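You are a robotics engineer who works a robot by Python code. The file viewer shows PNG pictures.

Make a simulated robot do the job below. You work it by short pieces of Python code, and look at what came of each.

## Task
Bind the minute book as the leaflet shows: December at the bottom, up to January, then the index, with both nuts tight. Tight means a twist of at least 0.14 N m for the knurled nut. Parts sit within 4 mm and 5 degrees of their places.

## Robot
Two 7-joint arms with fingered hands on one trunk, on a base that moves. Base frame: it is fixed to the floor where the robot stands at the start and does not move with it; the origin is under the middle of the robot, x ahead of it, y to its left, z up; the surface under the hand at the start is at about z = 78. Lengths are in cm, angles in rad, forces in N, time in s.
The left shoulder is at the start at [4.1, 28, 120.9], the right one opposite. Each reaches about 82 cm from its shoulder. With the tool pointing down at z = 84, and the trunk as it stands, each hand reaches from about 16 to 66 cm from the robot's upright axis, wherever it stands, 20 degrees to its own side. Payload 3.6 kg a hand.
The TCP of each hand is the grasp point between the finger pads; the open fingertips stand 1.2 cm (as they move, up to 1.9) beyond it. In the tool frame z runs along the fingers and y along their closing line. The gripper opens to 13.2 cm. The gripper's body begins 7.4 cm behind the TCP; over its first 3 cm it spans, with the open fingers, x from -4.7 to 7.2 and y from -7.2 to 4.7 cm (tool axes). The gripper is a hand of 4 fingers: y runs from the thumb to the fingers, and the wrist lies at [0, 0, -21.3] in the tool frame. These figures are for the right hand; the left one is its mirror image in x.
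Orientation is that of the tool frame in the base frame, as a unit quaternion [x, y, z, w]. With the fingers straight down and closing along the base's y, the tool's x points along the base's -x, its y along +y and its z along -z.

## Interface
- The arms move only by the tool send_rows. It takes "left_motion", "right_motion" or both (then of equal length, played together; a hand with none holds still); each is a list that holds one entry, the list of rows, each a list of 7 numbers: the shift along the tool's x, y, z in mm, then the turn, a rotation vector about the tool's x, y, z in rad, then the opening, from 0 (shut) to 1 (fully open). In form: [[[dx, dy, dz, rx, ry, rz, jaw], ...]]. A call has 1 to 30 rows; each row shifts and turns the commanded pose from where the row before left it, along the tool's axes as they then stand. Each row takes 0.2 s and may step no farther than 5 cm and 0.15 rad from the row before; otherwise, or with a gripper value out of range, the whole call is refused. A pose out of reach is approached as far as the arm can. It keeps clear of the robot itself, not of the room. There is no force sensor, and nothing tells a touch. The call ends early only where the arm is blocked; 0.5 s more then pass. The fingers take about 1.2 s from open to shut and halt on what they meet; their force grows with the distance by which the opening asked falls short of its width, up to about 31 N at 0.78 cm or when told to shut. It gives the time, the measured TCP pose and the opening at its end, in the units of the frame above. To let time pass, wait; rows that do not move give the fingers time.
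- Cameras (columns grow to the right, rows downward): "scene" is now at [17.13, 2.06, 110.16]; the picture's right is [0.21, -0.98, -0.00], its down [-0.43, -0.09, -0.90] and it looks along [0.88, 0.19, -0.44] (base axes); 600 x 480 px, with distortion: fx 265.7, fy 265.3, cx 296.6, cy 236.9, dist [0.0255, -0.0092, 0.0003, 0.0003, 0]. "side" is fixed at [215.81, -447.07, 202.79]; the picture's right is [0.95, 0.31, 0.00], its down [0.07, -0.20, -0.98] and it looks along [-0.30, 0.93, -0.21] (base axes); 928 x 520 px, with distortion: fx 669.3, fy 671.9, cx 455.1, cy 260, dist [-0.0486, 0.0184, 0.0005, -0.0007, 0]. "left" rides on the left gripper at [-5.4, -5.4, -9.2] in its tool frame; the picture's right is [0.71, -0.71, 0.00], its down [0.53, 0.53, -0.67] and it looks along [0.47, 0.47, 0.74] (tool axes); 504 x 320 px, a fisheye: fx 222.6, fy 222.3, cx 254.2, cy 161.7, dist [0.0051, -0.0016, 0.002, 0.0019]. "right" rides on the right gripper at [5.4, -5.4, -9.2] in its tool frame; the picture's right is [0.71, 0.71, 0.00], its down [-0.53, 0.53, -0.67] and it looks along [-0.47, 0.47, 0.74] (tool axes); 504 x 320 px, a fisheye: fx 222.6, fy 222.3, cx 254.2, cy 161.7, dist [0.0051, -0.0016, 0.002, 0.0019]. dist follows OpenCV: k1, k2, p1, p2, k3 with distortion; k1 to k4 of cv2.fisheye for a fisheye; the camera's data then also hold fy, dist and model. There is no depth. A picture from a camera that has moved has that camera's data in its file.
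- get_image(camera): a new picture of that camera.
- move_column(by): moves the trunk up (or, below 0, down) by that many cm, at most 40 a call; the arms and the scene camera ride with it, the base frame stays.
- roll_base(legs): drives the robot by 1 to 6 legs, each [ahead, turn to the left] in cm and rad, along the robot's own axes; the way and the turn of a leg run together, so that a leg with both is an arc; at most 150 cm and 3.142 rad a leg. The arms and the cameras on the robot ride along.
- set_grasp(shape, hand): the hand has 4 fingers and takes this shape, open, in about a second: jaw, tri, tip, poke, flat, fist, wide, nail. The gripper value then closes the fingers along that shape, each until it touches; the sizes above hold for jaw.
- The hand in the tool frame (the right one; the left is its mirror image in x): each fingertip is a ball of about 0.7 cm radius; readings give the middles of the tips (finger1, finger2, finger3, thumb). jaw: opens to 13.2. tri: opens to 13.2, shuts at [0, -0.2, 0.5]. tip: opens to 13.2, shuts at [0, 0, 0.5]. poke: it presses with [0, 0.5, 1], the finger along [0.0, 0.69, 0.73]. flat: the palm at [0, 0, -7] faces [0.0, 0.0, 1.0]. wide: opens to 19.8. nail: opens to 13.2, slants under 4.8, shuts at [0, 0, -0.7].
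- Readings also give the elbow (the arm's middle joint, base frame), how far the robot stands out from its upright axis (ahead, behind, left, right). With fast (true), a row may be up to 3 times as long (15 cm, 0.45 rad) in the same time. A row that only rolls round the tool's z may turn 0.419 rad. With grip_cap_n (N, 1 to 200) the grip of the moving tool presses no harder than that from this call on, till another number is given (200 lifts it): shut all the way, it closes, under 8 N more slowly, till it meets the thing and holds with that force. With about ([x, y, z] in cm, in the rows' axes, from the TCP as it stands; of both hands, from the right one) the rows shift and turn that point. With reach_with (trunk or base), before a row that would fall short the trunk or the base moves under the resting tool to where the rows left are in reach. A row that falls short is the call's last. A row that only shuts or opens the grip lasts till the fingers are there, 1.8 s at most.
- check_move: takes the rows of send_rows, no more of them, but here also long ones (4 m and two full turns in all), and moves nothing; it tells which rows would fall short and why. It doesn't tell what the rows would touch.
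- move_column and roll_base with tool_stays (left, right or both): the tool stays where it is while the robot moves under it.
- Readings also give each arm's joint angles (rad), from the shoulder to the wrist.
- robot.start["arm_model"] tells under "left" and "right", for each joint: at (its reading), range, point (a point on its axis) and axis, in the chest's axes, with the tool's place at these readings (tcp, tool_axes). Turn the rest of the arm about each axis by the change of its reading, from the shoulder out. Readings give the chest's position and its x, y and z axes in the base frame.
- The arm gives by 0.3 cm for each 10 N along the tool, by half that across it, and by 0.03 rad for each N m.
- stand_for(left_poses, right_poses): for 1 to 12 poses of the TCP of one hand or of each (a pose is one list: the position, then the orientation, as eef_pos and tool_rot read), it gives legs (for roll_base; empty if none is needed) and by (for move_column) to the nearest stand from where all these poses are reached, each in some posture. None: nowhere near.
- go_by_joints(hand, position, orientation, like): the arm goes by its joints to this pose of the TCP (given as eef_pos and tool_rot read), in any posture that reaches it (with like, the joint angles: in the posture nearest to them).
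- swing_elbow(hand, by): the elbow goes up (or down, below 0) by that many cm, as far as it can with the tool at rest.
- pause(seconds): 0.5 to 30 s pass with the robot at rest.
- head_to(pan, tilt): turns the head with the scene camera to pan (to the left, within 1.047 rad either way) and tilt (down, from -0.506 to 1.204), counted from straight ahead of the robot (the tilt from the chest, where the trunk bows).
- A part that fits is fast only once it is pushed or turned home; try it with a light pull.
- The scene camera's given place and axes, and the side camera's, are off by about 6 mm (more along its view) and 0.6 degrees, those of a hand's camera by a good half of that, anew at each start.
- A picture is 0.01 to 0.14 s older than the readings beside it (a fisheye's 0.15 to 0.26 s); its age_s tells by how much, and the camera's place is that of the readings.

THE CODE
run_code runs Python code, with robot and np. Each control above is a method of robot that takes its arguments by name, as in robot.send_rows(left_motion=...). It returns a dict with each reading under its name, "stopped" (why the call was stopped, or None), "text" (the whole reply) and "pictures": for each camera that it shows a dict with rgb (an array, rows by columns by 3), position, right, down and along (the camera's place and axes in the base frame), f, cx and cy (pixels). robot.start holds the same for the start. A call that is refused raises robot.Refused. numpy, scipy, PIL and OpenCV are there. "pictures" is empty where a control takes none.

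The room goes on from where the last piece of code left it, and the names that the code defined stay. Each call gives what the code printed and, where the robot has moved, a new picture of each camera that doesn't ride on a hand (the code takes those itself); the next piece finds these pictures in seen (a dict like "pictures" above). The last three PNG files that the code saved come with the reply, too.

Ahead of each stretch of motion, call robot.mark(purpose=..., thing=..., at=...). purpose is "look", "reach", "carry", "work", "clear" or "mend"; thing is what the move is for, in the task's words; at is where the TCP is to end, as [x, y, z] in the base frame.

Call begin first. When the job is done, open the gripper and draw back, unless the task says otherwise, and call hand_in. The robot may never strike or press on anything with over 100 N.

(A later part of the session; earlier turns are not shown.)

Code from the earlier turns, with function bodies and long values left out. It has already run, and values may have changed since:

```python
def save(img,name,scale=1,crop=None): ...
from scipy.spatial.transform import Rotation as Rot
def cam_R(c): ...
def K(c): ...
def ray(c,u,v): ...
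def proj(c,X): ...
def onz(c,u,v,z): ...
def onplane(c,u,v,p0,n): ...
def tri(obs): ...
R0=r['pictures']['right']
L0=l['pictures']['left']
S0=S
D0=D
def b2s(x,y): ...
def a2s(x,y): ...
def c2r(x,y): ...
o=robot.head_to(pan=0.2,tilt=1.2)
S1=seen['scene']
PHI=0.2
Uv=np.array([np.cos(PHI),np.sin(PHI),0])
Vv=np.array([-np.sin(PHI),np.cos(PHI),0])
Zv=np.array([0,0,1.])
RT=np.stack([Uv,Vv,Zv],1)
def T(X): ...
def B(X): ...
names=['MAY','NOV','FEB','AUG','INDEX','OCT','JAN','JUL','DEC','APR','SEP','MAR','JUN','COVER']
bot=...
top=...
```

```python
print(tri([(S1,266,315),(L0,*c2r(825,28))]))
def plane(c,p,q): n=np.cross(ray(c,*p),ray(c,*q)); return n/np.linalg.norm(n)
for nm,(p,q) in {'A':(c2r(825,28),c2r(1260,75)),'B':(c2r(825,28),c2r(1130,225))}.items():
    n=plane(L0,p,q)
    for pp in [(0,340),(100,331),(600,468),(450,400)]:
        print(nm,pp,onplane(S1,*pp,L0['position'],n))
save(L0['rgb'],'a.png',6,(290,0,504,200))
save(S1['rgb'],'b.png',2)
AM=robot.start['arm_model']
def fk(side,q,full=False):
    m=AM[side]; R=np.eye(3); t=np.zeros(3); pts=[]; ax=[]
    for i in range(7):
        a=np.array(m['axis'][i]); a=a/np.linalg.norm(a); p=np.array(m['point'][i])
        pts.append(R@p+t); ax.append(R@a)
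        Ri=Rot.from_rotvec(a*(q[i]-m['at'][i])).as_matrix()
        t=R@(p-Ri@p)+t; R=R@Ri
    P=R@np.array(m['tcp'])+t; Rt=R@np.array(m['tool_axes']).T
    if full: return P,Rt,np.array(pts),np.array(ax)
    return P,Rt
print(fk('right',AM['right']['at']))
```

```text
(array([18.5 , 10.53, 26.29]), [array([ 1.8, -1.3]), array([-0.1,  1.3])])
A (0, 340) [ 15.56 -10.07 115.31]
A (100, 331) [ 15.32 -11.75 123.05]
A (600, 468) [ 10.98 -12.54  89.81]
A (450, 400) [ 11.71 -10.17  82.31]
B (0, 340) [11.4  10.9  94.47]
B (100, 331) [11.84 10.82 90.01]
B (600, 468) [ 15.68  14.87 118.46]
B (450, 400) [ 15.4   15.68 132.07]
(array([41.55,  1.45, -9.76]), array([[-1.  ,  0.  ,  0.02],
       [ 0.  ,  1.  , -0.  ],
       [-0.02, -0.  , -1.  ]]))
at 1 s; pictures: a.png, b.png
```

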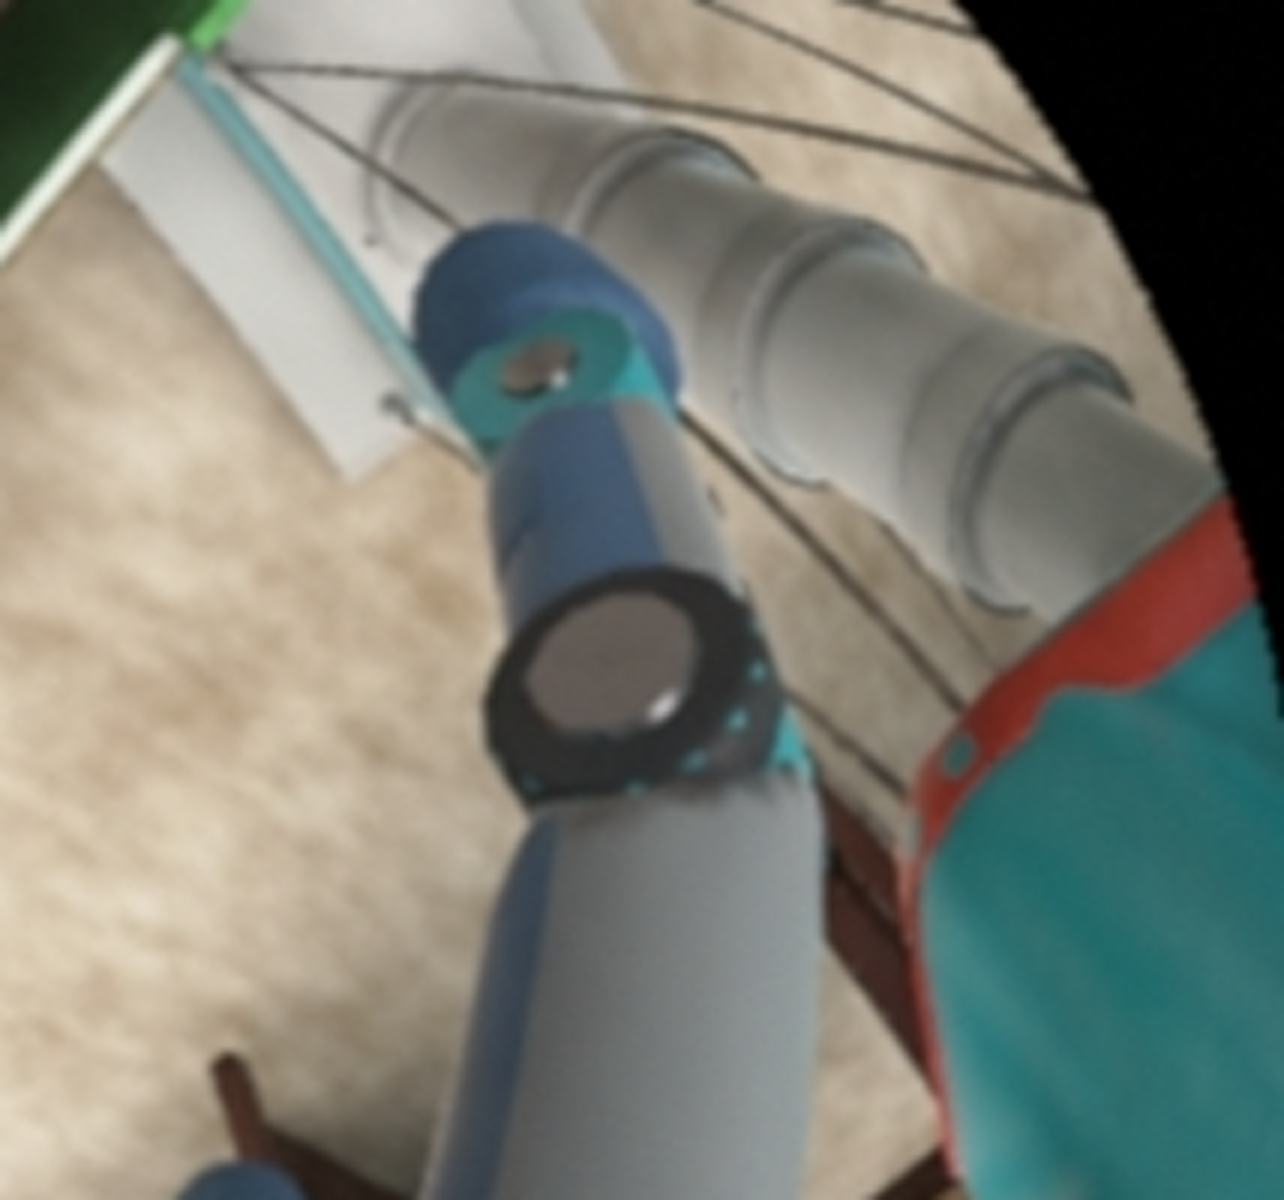

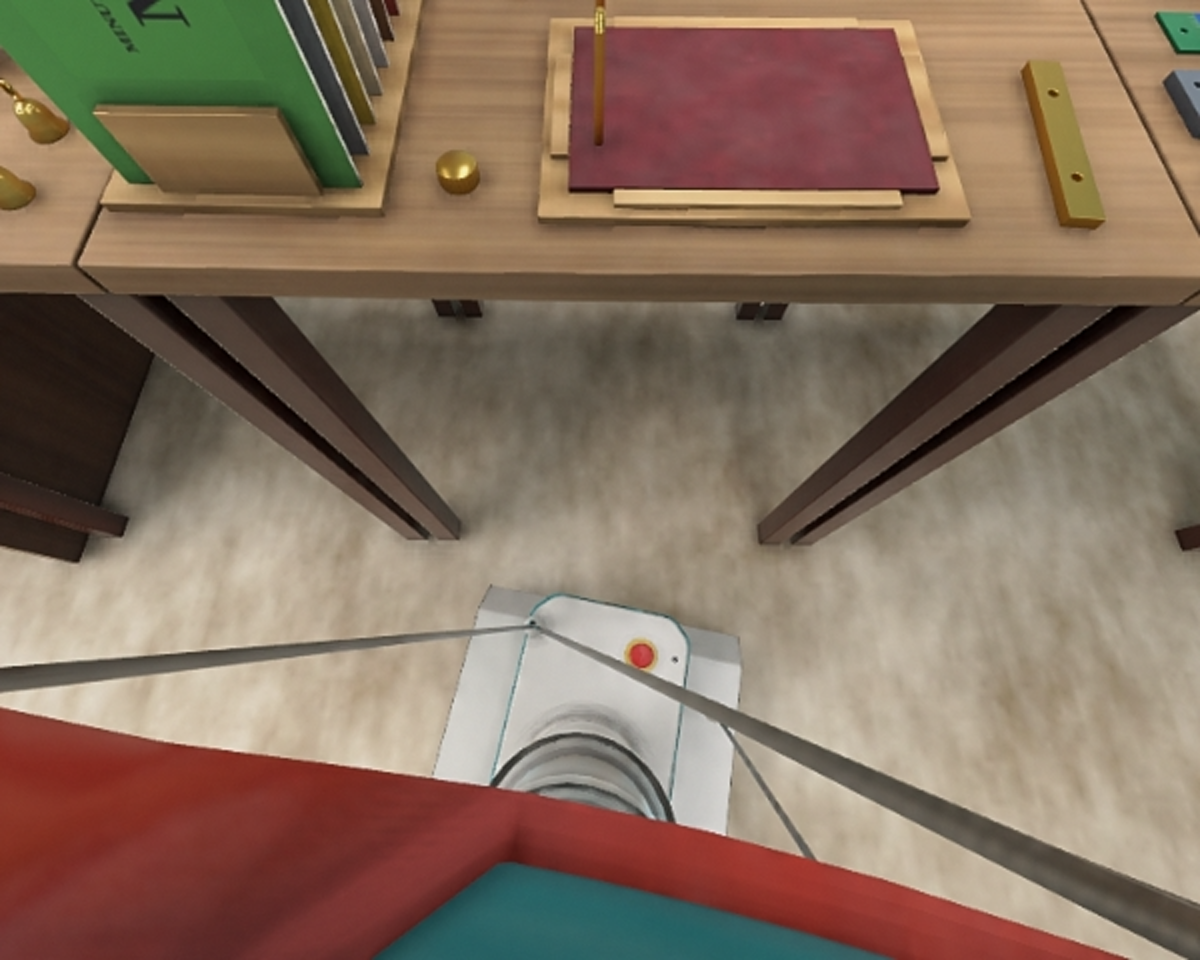

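```python
from scipy.optimize import least_squares
LIM={s:np.array(AM[s]['range']) for s in ('left','right')}
def ik(side,P,R,q0,iters=60,wmid=0.0):
    q=np.array(q0,float); lo,hi=LIM[side].T; mid=(lo+hi)/2; half=(hi-lo)/2
    for it in range(iters):
        p,r_,pts,ax=fk(side,q,True)
        e=np.r_[(P-p)/20,Rot.from_matrix(R@r_.T).as_rotvec()]
        J=np.vstack([np.cross(ax,p-pts).T/20,ax.T])
        n=np.linalg.norm(e)
        if n<1e-4 and (wmid==0 or it>25): break
        if n>0.4: e=e*0.4/n
        Ji=J.T@np.linalg.inv(J@J.T+1e-3*np.eye(6))
        dq=Ji@e
        if wmid and it<iters-10:
            g=-((q-mid)/half)**5*wmid
            dq+=(np.eye(7)-np.linalg.pinv(J)@J)@g
        q=np.clip(q+dq,lo,hi)
    p,r_,pts,ax=fk(side,q,True)
    err=np.linalg.norm(P-p)+20*np.linalg.norm(Rot.from_matrix(R@r_.T).as_rotvec())
    return q,err,pts
def Rz(a): return Rot.from_rotvec([0,0,a]).as_matrix()
def Rx(a): return Rot.from_rotvec([a,0,0]).as_matrix()
def Ry(a): return Rot.from_rotvec([0,a,0]).as_matrix()
def frame(y,z):
    y=np.array(y,float); z=np.array(z,float); z/=np.linalg.norm(z); y=y-z*(y@z); y/=np.linalg.norm(y)
    return np.stack([np.cross(y,z),y,z],1)
def pickR(be): return frame([1,0,0],[0,np.sin(be),-np.cos(be)])
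def placeR(be): return frame([0,0,-1],[np.sin(be),np.cos(be),0])
def evalstand(U0,V0,psi,dz,be,verbose=False):
    C=np.array([U0,V0,119.74+dz]); Rc=Rz(psi)
    poses=[('near',[43.6,17.5,98.5],pickR(be)),('mid',[67,17.5,98.5],pickR(be)),('far',[82.4,17.5,100.8],pickR(be)),('farup',[82.4,17.5,125],pickR(be)),('midup',[67,17.5,122],pickR(be)),
           ('over',[46.4,-20,89],placeR(be)),('down',[46.4,-20,82.5],Rx(-0.14)@placeR(be))]
    q=np.array(AM['right']['at']); q[6]+=1.57; out=[]
    for n,P,R in poses:
        Pc=Rc.T@(np.array(P)-C); Rr=Rc.T@R
        q,err,pts=ik('right',Pc,Rr,q,wmid=0.3)
        lo,hi=LIM['right'].T
        m=np.min(np.minimum(q-lo,hi-q))
        out.append((err,m))
        if verbose: print(n,q,'err %.2f m %.2f'%(err,m),'elbow',Rc@pts[3]+C,'wrist',Rc@pts[5]+C)
    out=np.array(out); return out[:,0].max(),out[:,1].min()
for args in [(14,8,0.5,0,0.5),(14,3,0.6,0,0.6),(12,3,0.7,0,0.7),(15,8,0.4,0,0.7)]:
    print(args,evalstand(*args,verbose=True))
```

```text
near [ 1.02  0.75 -1.04  2.45  1.02 -1.44  2.28] err 0.00 m 0.06 elbow [ 60.26 -15.49 110.77] wrist [ 43.6    7.29 117.19]
mid [ 1.08  0.98 -1.    1.76  1.47 -1.13  1.45] err 0.00 m 0.75 elbow [ 60.92 -20.98 115.91] wrist [ 66.99   7.29 117.19]
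far [ 1.25  0.75 -0.92  0.94  1.64 -1.29  0.84] err 0.00 m 0.72 elbow [ 61.74 -12.88 117.38] wrist [ 82.39   7.29 119.49]
farup [ 1.79  0.64 -0.94  0.35  1.7  -1.69  0.7 ] err 0.00 m 0.32 elbow [ 58.64  -5.   132.62] wrist [ 82.4    7.3  143.69]
midup [ 1.6   1.06 -1.    1.59  1.89 -1.43  1.44] err 0.00 m 0.58 elbow [ 60.62 -18.84 129.98] wrist [ 66.99   7.29 140.69]
over [ 2.02  2.57 -2.57  2.04  2.86 -0.95  0.41] err 38.16 m 0.00 elbow [ 29.35 -45.51 120.19] wrist [ 54.62 -37.66 108.45]
down [ 2.04  2.57 -2.57  2.06  2.86 -0.81  0.26] err 46.75 m 0.00 elbow [ 29.64 -45.48 119.82] wrist [ 54.92 -36.51 108.94]
(14, 8, 0.5, 0, 0.5) (np.float64(46.74532808958683), np.float64(0.0))
near [ 0.89  0.67 -0.95  2.43  0.86 -1.49  2.28] err 0.00 m 0.08 elbow [ 60.55 -15.92 106.45] wrist [ 43.6    5.48 116.07]
mid [ 0.95  0.97 -0.85  1.8   1.37 -1.1   1.51] err 0.00 m 0.71 elbow [ 62.72 -22.99 113.02] wrist [ 66.99   5.48 116.07]
far [ 1.13  0.82 -0.8   1.05  1.6  -1.22  0.92] err 0.00 m 0.79 elbow [ 63.62 -16.35 115.39] wrist [ 82.39   5.48 118.38]
farup [ 1.66  0.82 -0.89  0.69  1.76 -1.57  0.91] err 0.00 m 0.43 elbow [ 62.4  -11.44 130.25] wrist [ 82.39   5.48 142.58]
midup [ 1.53  1.12 -0.95  1.65  1.83 -1.33  1.54] err 0.00 m 0.67 elbow [ 63.21 -21.1  128.74] wrist [ 66.99   5.48 139.57]
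over [-0.2   1.46 -1.59  2.06  1.1   1.5   2.52] err 0.00 m 0.45 elbow [ 45.93 -46.48 114.  ] wrist [ 34.38 -37.57  89.  ]
down [-0.27  1.34 -1.48  1.91  1.15  1.36  2.49] err 0.00 m 0.51 elbow [ 44.06 -46.5  110.67] wrist [ 34.38 -37.4   84.96]
(14, 3, 0.6, 0, 0.6) (np.float64(0.0011141419009450663), np.float64(0.08375000348890849))
near [ 0.6   0.71 -0.73  2.51  0.75 -1.51  2.15] err 0.67 m 0.00 elbow [ 57.54 -17.82 101.48] wrist [ 43.83   4.01 114.65]
mid [ 0.67  1.04 -0.58  1.87  1.34 -1.08  1.45] err 0.00 m 0.64 elbow [ 61.05 -24.1  109.77] wrist [ 66.99   3.78 114.79]
far [ 0.94  0.93 -0.58  1.14  1.59 -1.2   0.88] err 0.00 m 0.81 elbow [ 63.07 -17.35 112.88] wrist [ 82.39   3.79 117.09]
farup [ 1.51  1.02 -0.76  0.88  1.77 -1.52  0.96] err 0.00 m 0.48 elbow [ 63.49 -13.5  127.81] wrist [ 82.39   3.79 141.29]
midup [ 1.33  1.28 -0.77  1.76  1.81 -1.28  1.53] err 0.00 m 0.73 elbow [ 63.09 -22.32 126.39] wrist [ 66.99   3.78 138.29]
over [-0.37  1.42 -1.49  2.05  1.17  1.61  2.48] err 0.00 m 0.39 elbow [ 46.13 -44.49 113.29] wrist [ 32.68 -36.29  89.  ]
down [-0.42  1.29 -1.38  1.9   1.23  1.47  2.45] err 0.00 m 0.54 elbow [ 43.88 -44.65 110.07] wrist [ 32.68 -36.12  84.78]
(12, 3, 0.7, 0, 0.7) (np.float64(0.6721507371825549), np.float64(0.0))
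near [ 0.8   0.65 -0.94  2.46  0.84 -1.38  2.09] err 0.00 m 0.05 elbow [ 55.46 -20.37 104.11] wrist [ 43.6    3.78 114.79]
mid [ 0.95  0.84 -0.85  1.73  1.42 -1.06  1.32] err 0.00 m 0.78 elbow [ 58.07 -23.47 110.88] wrist [ 66.99   3.78 114.79]
far [ 1.18  0.61 -0.73  0.87  1.62 -1.23  0.71] err 0.00 m 0.78 elbow [ 59.85 -14.17 114.35] wrist [ 82.4    3.79 117.09]
farup [ 1.71  0.58 -0.73  0.45  1.69 -1.58  0.71] err 0.00 m 0.42 elbow [ 58.69  -8.56 130.18] wrist [ 82.4    3.79 141.29]
midup [ 1.45  0.95 -0.81  1.62  1.8  -1.32  1.42] err 0.00 m 0.68 elbow [ 60.03 -21.26 125.55] wrist [ 66.99   3.78 138.29]
over [-0.8  -0.03  0.61  2.01  2.09 -1.28  1.4 ] err 0.00 m 0.35 elbow [  7.45 -24.13  96.32] wrist [ 32.68 -36.29  89.01]
down [-0.75 -0.04  0.59  1.86  1.97 -1.28  1.22] err 0.00 m 0.36 elbow [  8.75 -23.63  95.21] wrist [ 32.68 -36.13  84.78]
(15, 8, 0.4, 0, 0.7) (np.float64(0.002163150876452349), np.float64(0.05477498546369963))
at 1 s; pictures: none, as the robot has not moved
```

```python
ST=dict(o)
def pose(side,st=None):
    st=st or ST
    return np.array(st[side+'_eef_pos']),Rot.from_quat(st[side+'_tool_rot']).as_matrix()
def rows_between(P0,R0_,P1,R1,jaw=1.0):
    return list(R0_.T@(P1-P0)*10)+list(Rot.from_matrix(R0_.T@R1).as_rotvec())+[jaw]
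def virt(U0,V0,psi,P,R):
    Rc=Rz(psi); return Rc.T@(np.array(P)-[U0,V0,0]),Rc.T@R
def teststand(U0,V0,psi,seq):
    P,R=pose('right'); rows=[]
    for p,r_ in seq:
        p,r_=virt(U0,V0,psi,p,r_); rows.append(rows_between(P,R,p,r_)); P,R=p,r_
    return robot.check_move(right_motion=[rows])
be=0.6
seq=[([67,17.5,106],pickR(be)),([67,17.5,98.5],pickR(be)),([67,17.5,122],pickR(be)),([46.4,-20,92],placeR(be)),([46.4,-20,82.5],Rx(-0.14)@placeR(be))]
c=teststand(14,3,0.6,seq)
print({k:v for k,v in c.items() if k!='pictures'})
def q_(R): return list(Rot.from_matrix(R).as_quat())
ps=[([43.6,17.5,98.5],pickR(be)),([82.4,17.5,100.8],pickR(be)),([82.4,17.5,125],pickR(be)),([46.4,-20,82.5],Rx(-0.14)@placeR(be))]
print(robot.stand_for(right_poses=[list(B(p))+q_(RT@r_) for p,r_ in ps])['text'])
```

```text
{'stopped': None, 'text': 'every row is in reach\nright fingertips at the last pose, as now bent (base frame): [[16.9, -43.8, 83.1], [13.7, -38.0, 75.4], [11.7, -30.5, 82.0], [14.8, -36.3, 89.8]]', 'every row is in reach': '', 'right fingertips at the last pose, as now bent (base frame)': [[16.9, -43.8, 83.1], [13.7, -38.0, 75.4], [11.7, -30.5, 82.0], [14.8, -36.3, 89.8]]}
legs: [[22.5, 0.0], [0.0, 1.047]]
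by: 0.0
at 1 s; pictures: scene, side
```

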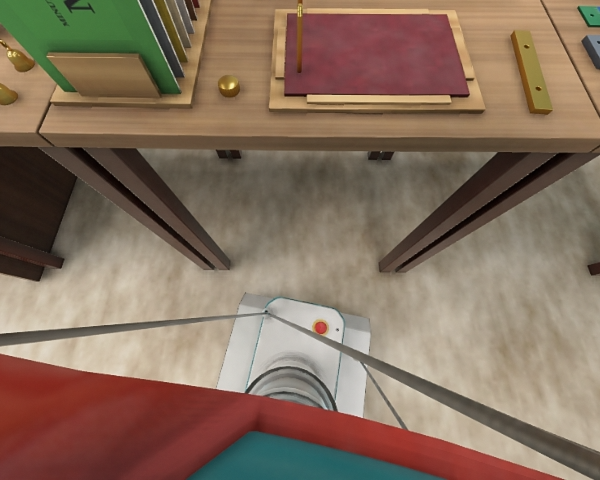

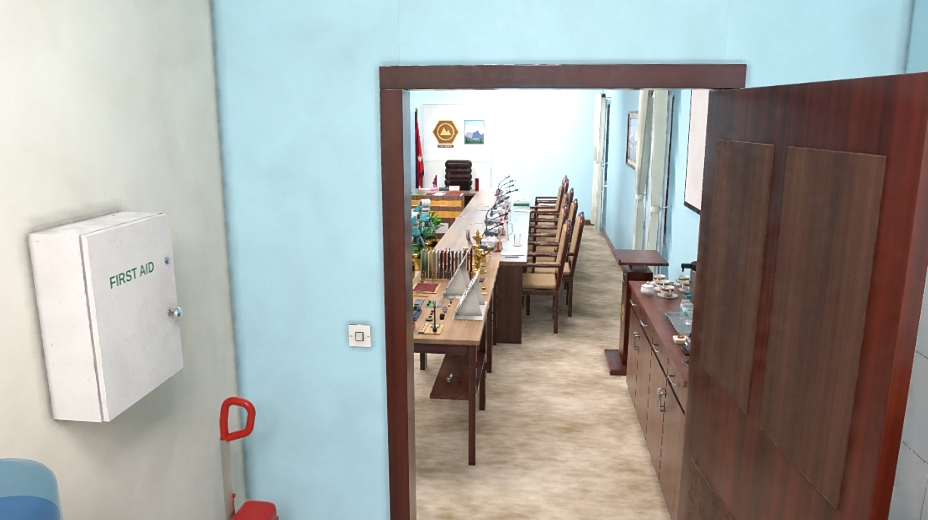

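```python
import time, itertools
def cyc(U,be,zt=98.5):
    return [([U,17.5,zt+8],pickR(be)),([U,17.5,zt],pickR(be)),([U,17.5,zt+(24 if U>60 else 12)],pickR(be)),([46.4,-20,92],placeR(be)),([46.4,-20,82.5],Rx(-0.14)@placeR(be)),([44,-24,83],Rx(-0.14)@placeR(be)),([46,-20,100],placeR(be))]
t0=time.time()
for U0,V0,psi,be in [(14,3,0.6,0.6),(14,3,0.6,0.4),(15,0,0.6,0.5),(15,0,0.5,0.6),(13,5,0.5,0.5),(12,0,0.7,0.5),(15,-4,0.7,0.5),(15,5,0.45,0.5),(10,5,0.7,0.5)]:
    res=[]
    for U,zt in [(43.6,98.5),(82.4,100.8)]:
        try:
            c=teststand(U0,V0,psi,cyc(67,be)+cyc(U,be,zt)[:5])
            res.append(c['text'].split('\nright fingertips')[0].replace('\n',' | '))
        except robot.Refused as e: res.append('REF '+str(e))
    print((U0,V0,psi,be),res,round(time.time()-t0))
print(T(tri([(S0,90,90),(D0,400+622/8,220+75/8)])[0]), T(onz(L0,*c2r(160,90),78)),T(onz(L0,*c2r(380,345),78)))
```

```text
(14, 3, 0.6, 0.6) ['right hand would fall short: row 8, 9, 10, 11 (row 8: joint 1, 4 at its end (1 is at the shoulder); short by 32.5 cm and 1.763 rad; another posture of the arm reaches the last pose; with reach_with the robot looks for a place from which the rows are in reach)', 'every row is in reach'] 3
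(14, 3, 0.6, 0.4) ['right hand would fall short: row 8, 9, 10, 11 (row 8: joint 1, 4 at its end (1 is at the shoulder); short by 30.7 cm and 1.676 rad; another posture of the arm reaches the last pose; with reach_with the robot looks for a place from which the rows are in reach)', 'every row is in reach'] 4
(15, 0, 0.6, 0.5) ['right hand would fall short: row 4, 8, 9, 10, 11 (row 4: joint 4 at its end (1 is at the shoulder); short by 25.0 cm and 0.995 rad; another posture of the arm reaches the last pose; with reach_with the robot looks for a place from which the rows are in reach)', 'right hand would fall short: row 4 (row 4: joint 4 at its end (1 is at the shoulder); short by 25.0 cm and 0.995 rad; another posture of the arm reaches the last pose; with reach_with the robot looks for a place from which the rows are in reach)'] 6
(15, 0, 0.5, 0.6) ['right hand would fall short: row 4, 8, 9, 10, 11 (row 4: joint 4 at its end (1 is at the shoulder); short by 25.2 cm and 0.995 rad; another posture of the arm reaches the last pose; with reach_with the robot looks for a place from which the rows are in reach)', 'right hand would fall short: row 4, 10 (row 4: joint 4 at its end (1 is at the shoulder); short by 25.2 cm and 0.995 rad; another posture of the arm reaches the last pose; with reach_with the robot looks for a place from which the rows are in reach)'] 9
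(13, 5, 0.5, 0.5) ['right hand would fall short: row 8, 9, 10, 11 (row 8: joint 1, 4 at its end (1 is at the shoulder); short by 29.1 cm and 1.606 rad; another posture of the arm reaches the last pose; with reach_with the robot looks for a place from which the rows are in reach)', 'right hand would fall short: row 10 (row 10: the arm is stretched; short by 3.6 cm and 0.0 rad; another posture of the arm reaches the last pose; with reach_with the robot looks for a place from which the rows are in reach)'] 11
(12, 0, 0.7, 0.5) ['right hand would fall short: row 8, 9, 10, 11 (row 8: joint 1, 4 at its end (1 is at the shoulder); short by 32.6 cm and 1.78 rad; another posture of the arm reaches the last pose; with reach_with the robot looks for a place from which the rows are in reach)', 'every row is in reach'] 14
(15, -4, 0.7, 0.5) ['right hand would fall short: row 4, 5, 6, 7, 8, 9, 10, 11, 12 (row 4: joint 4, 7 at its end (1 is at the shoulder); short by 27.6 cm and 1.1 rad; another posture of the arm reaches the last pose; with reach_with the robot looks for a place from which the rows are in reach)', 'right hand would fall short: row 4, 5, 6, 7, 8, 9, 10, 11 (row 4: joint 4, 7 at its end (1 is at the shoulder); short by 27.6 cm and 1.1 rad; another posture of the arm reaches the last pose; with reach_with the robot looks for a place from which the rows are in reach)'] 16
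(15, 5, 0.45, 0.5) ['right hand would fall short: row 8, 9, 10, 11 (row 8: joint 4 at its end (1 is at the shoulder); short by 30.7 cm and 1.676 rad; another posture of the arm reaches the last pose; with reach_with the robot looks for a place from which the rows are in reach)', 'right hand would fall short: row 10 (row 10: the arm is stretched; short by 2.3 cm and 0.0 rad; another posture of the arm reaches the last pose; with reach_with the robot looks for a place from which the rows are in reach)'] 18
(10, 5, 0.7, 0.5) ['right hand would fall short: row 8, 9, 10, 11 (row 8: joint 1, 4 at its end (1 is at the shoulder); short by 27.8 cm and 1.536 rad; another posture of the arm reaches the last pose; with reach_with the robot looks for a place from which the rows are in reach)', 'every row is in reach'] 19
[ 80.89  42.71 112.45] [86.45 46.2  78.  ] [53.58 62.88 78.  ]
at 1 s; pictures: scene, side
```

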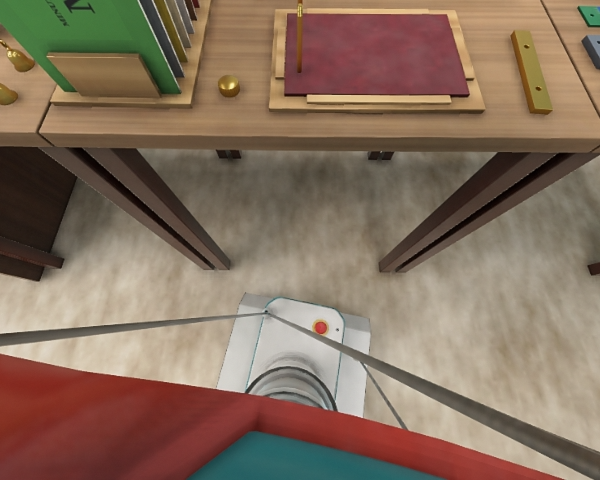

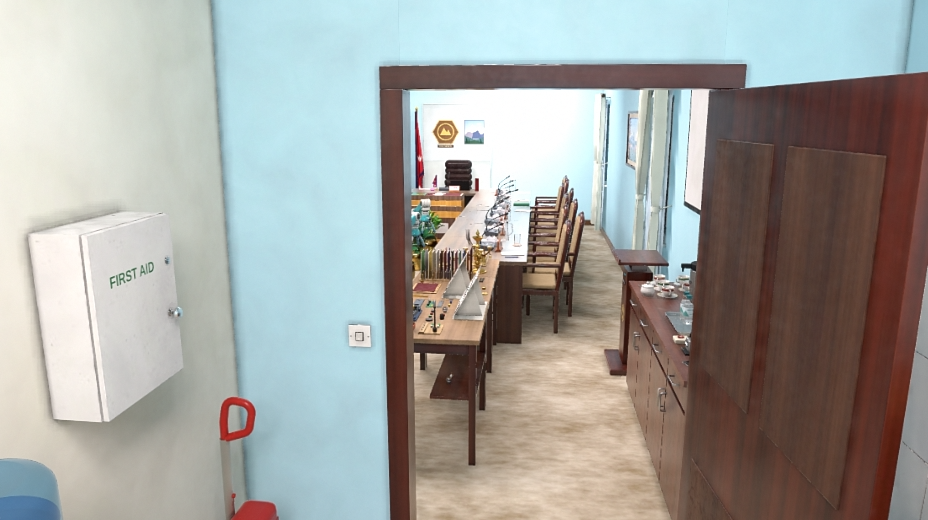

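```python
for n,p in [('a',(820,440)),('b',(640,605)),('c',(690,615)),('d',(1060,525)),('e',(1100,480))]:
    print(n,T(onz(L0,*c2r(*p),0)),T(onz(L0,*c2r(*p),75)))
robot.mark(purpose='reach',thing='December section',at=list(B([67,17.5,98.5])))
o=robot.set_grasp(shape='tip',hand='right')
print(o['right_fingertips'],o['right_width'])
o=robot.send_rows(right_motion=[[[0,0,0,0,0,0,0.125]]])
print(o['text'])
robot.mark(purpose='look',thing='own fingers and the leaflet',at=o['right_eef_pos'])
o=robot.head_to(pan=0.0,tilt=0.15)
ST=dict(o)
S2=robot.get_image(camera='scene')['pictures']['scene']
R2=robot.get_image(camera='right')['pictures']['right']
save(S2['rgb'],'a.png',4,(160,60,440,300))
save(R2['rgb'],'b.png',2.5)
```

```text
a [-72.3   93.05   0.  ] [ 1.17 49.14 75.  ]
b [-85.14 218.78   0.  ] [-3.87 98.43 75.  ]
c [-112.1   214.87    0.  ] [-14.44  96.89  75.  ]
d [-237.2    63.34    0.  ] [-63.48  37.49  75.  ]
e [-222.07   32.4     0.  ] [-57.55  25.36  75.  ]
[[9.16, 0.0, -0.47], [0.01, 7.19, 0.52], [-9.27, -0.01, -0.47], [0.0, -7.34, 0.51]] 13.2
t: 5.9
left_eef_pos: [37.95, 35.62, 114.04]
left_tool_rot: [0.0, 1.0, 0.0, -0.001]
left_width: 13.22
left_shape: jaw
left_fingertips: [[-7.31, 0.06, 0.5], [0.02, 7.3, 0.52], [7.24, -0.02, 0.54], [-0.04, -7.28, 0.49]]
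left_joint angles: [1.073, 1.337, -0.492, 1.99, -1.34, 2.011, -0.634]
left_elbow: [20.64, 54.89, 122.78]
right_eef_pos: [41.95, 1.38, 109.24]
right_tool_rot: [0.001, 1.0, 0.0, -0.002]
right_width: 1.57
right_shape: tip
right_fingertips: [[9.55, 0.04, -1.02], [-0.02, 1.44, 0.53], [-9.56, 0.05, -0.97], [0.03, -1.49, 0.55]]
right_joint angles: [1.555, 0.312, -0.946, 1.484, 1.515, -1.892, -0.117]
right_elbow: [35.73, -25.24, 121.92]
right joints allow a turn about the tool's z of: [3.142, -2.793]
trunk travel left (down, up): [-47.5, 20.1]
robot x, y, heading: [0.06, -0.03, 0.005]
stands out: [52.4, 25.0, 62.0, 34.6]
chest position: [0.4, -0.02, 119.74]
chest axes: [[0.9999, 0.0, -0.0156], [0.0, 1.0, 0.0], [0.0156, 0.0, 0.9999]]
head pan, tilt: [0.201, 1.199]
at 8 s; pictures: scene, side, a.png, b.png
```

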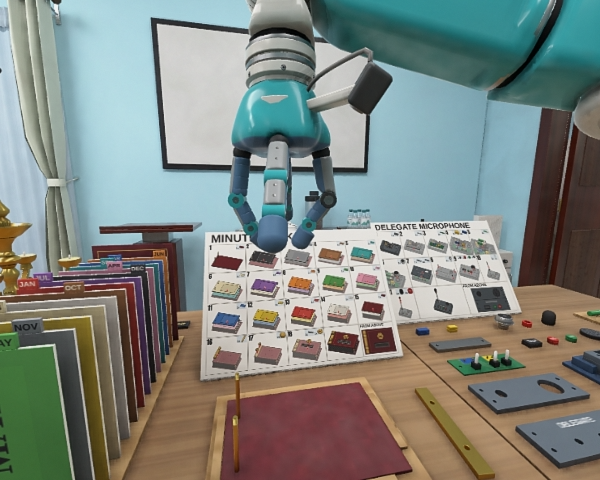

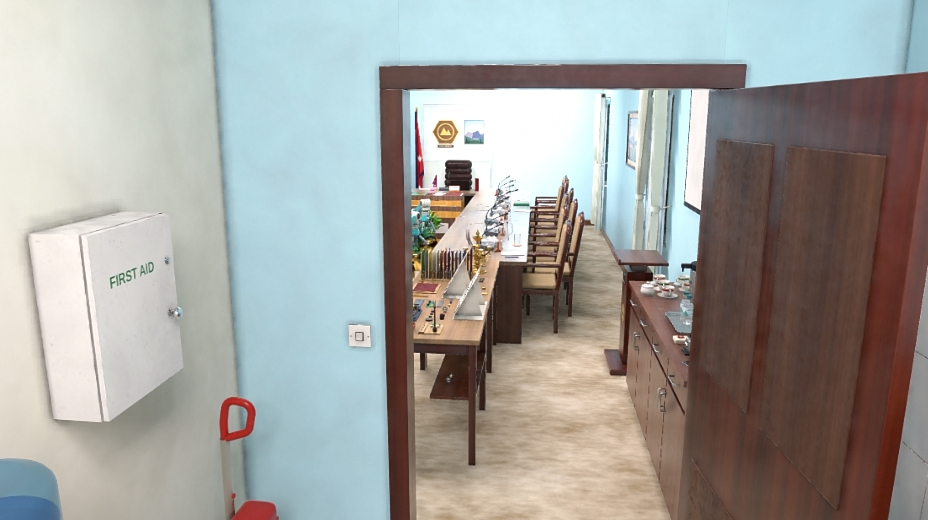

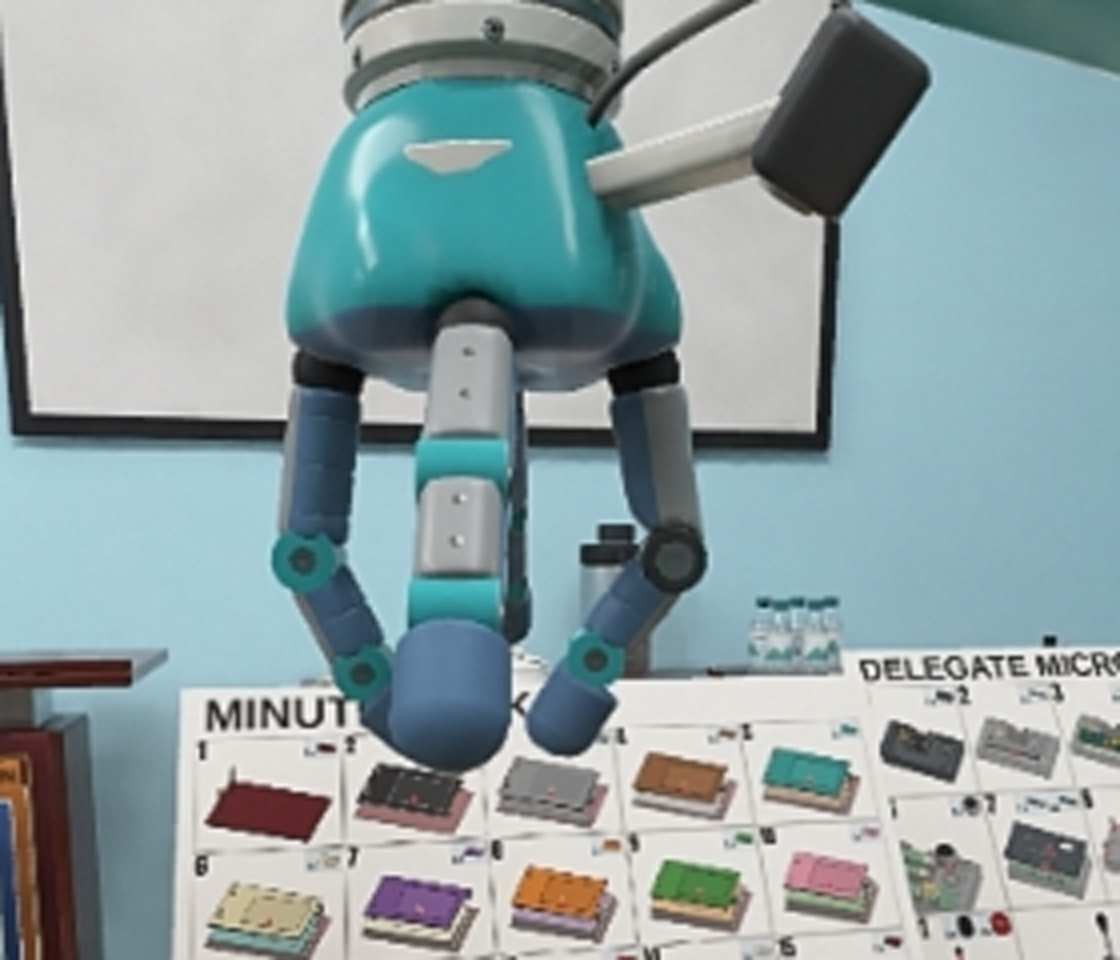

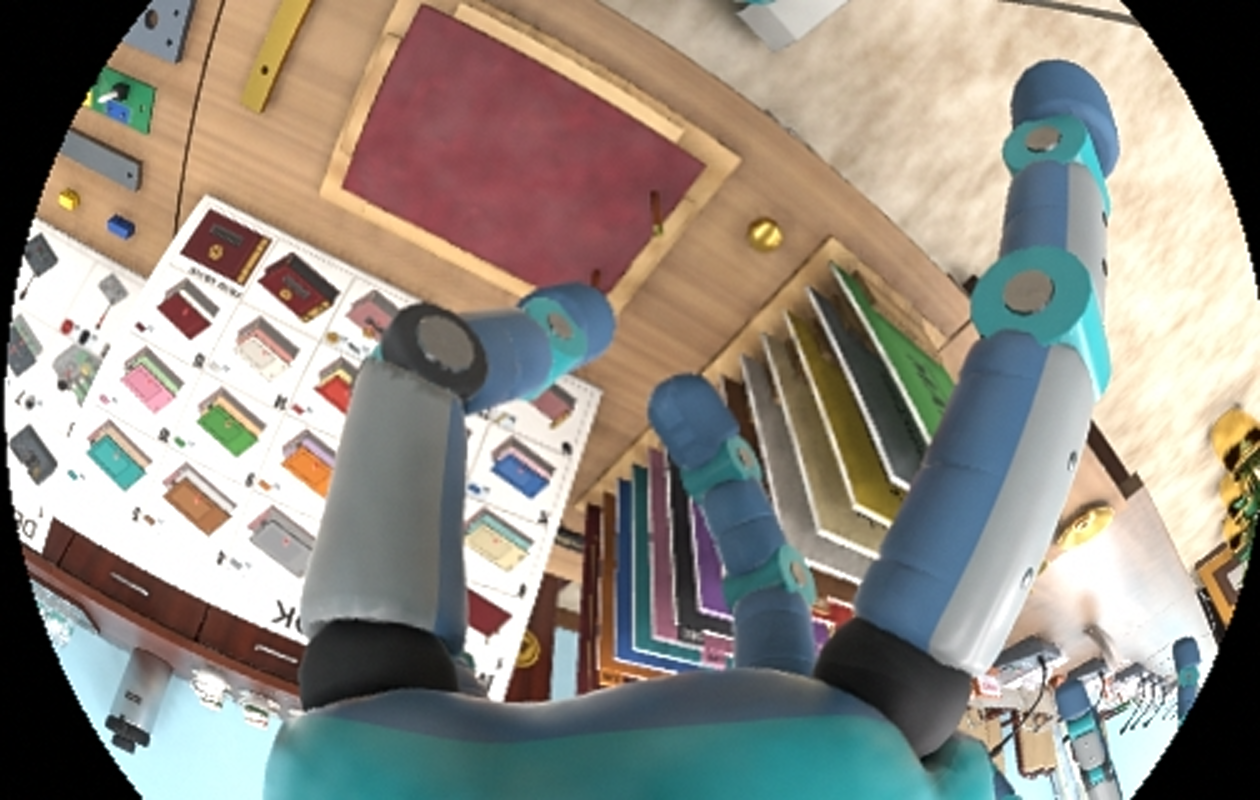

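```python
save(S2['rgb'],'a.png',7,(190,220,410,390))
save(S2['rgb'],'b.png',5,(380,290,600,480))
save(R2['rgb'],'c.png',7,(50,70,250,290))
print(T(tri([(S0,270.7,133),(S2,204.7,232)])[0]),T(tri([(S0,268,268.5),(S2,200.5,381)])[0]))
n_=None
p1=T(onz(S0,268,268.8,78)); p2=T(onz(S0,467,272,78)); print(p1,p2)
print(T(onplane(S0,270.7,133,B(p1),Vv)),T(onplane(S0,464,132.5,B(p2),Vv)))
for n,p in [('grey plate FL',(484,413)),('grey plate BL',(468,383)),('plate2 BL',(515,427)),('pcb',(462,375))]:
    print(n,T(onz(S2,*p,78.3)))
```

```text
[ 86.21   5.93 104.21] [68.14  5.77 76.86]
[66.35  5.58 78.  ] [ 65.81 -37.16  78.  ]
[ 83.65   5.58 104.37] [ 80.59 -37.16 104.63]
grey plate FL [ 49.27 -40.87  78.3 ]
grey plate BL [ 55.75 -44.08  78.3 ]
plate2 BL [ 46.14 -43.18  78.3 ]
pcb [ 57.9  -44.78  78.3 ]
at 8 s; pictures: a.png, b.png, c.png
```

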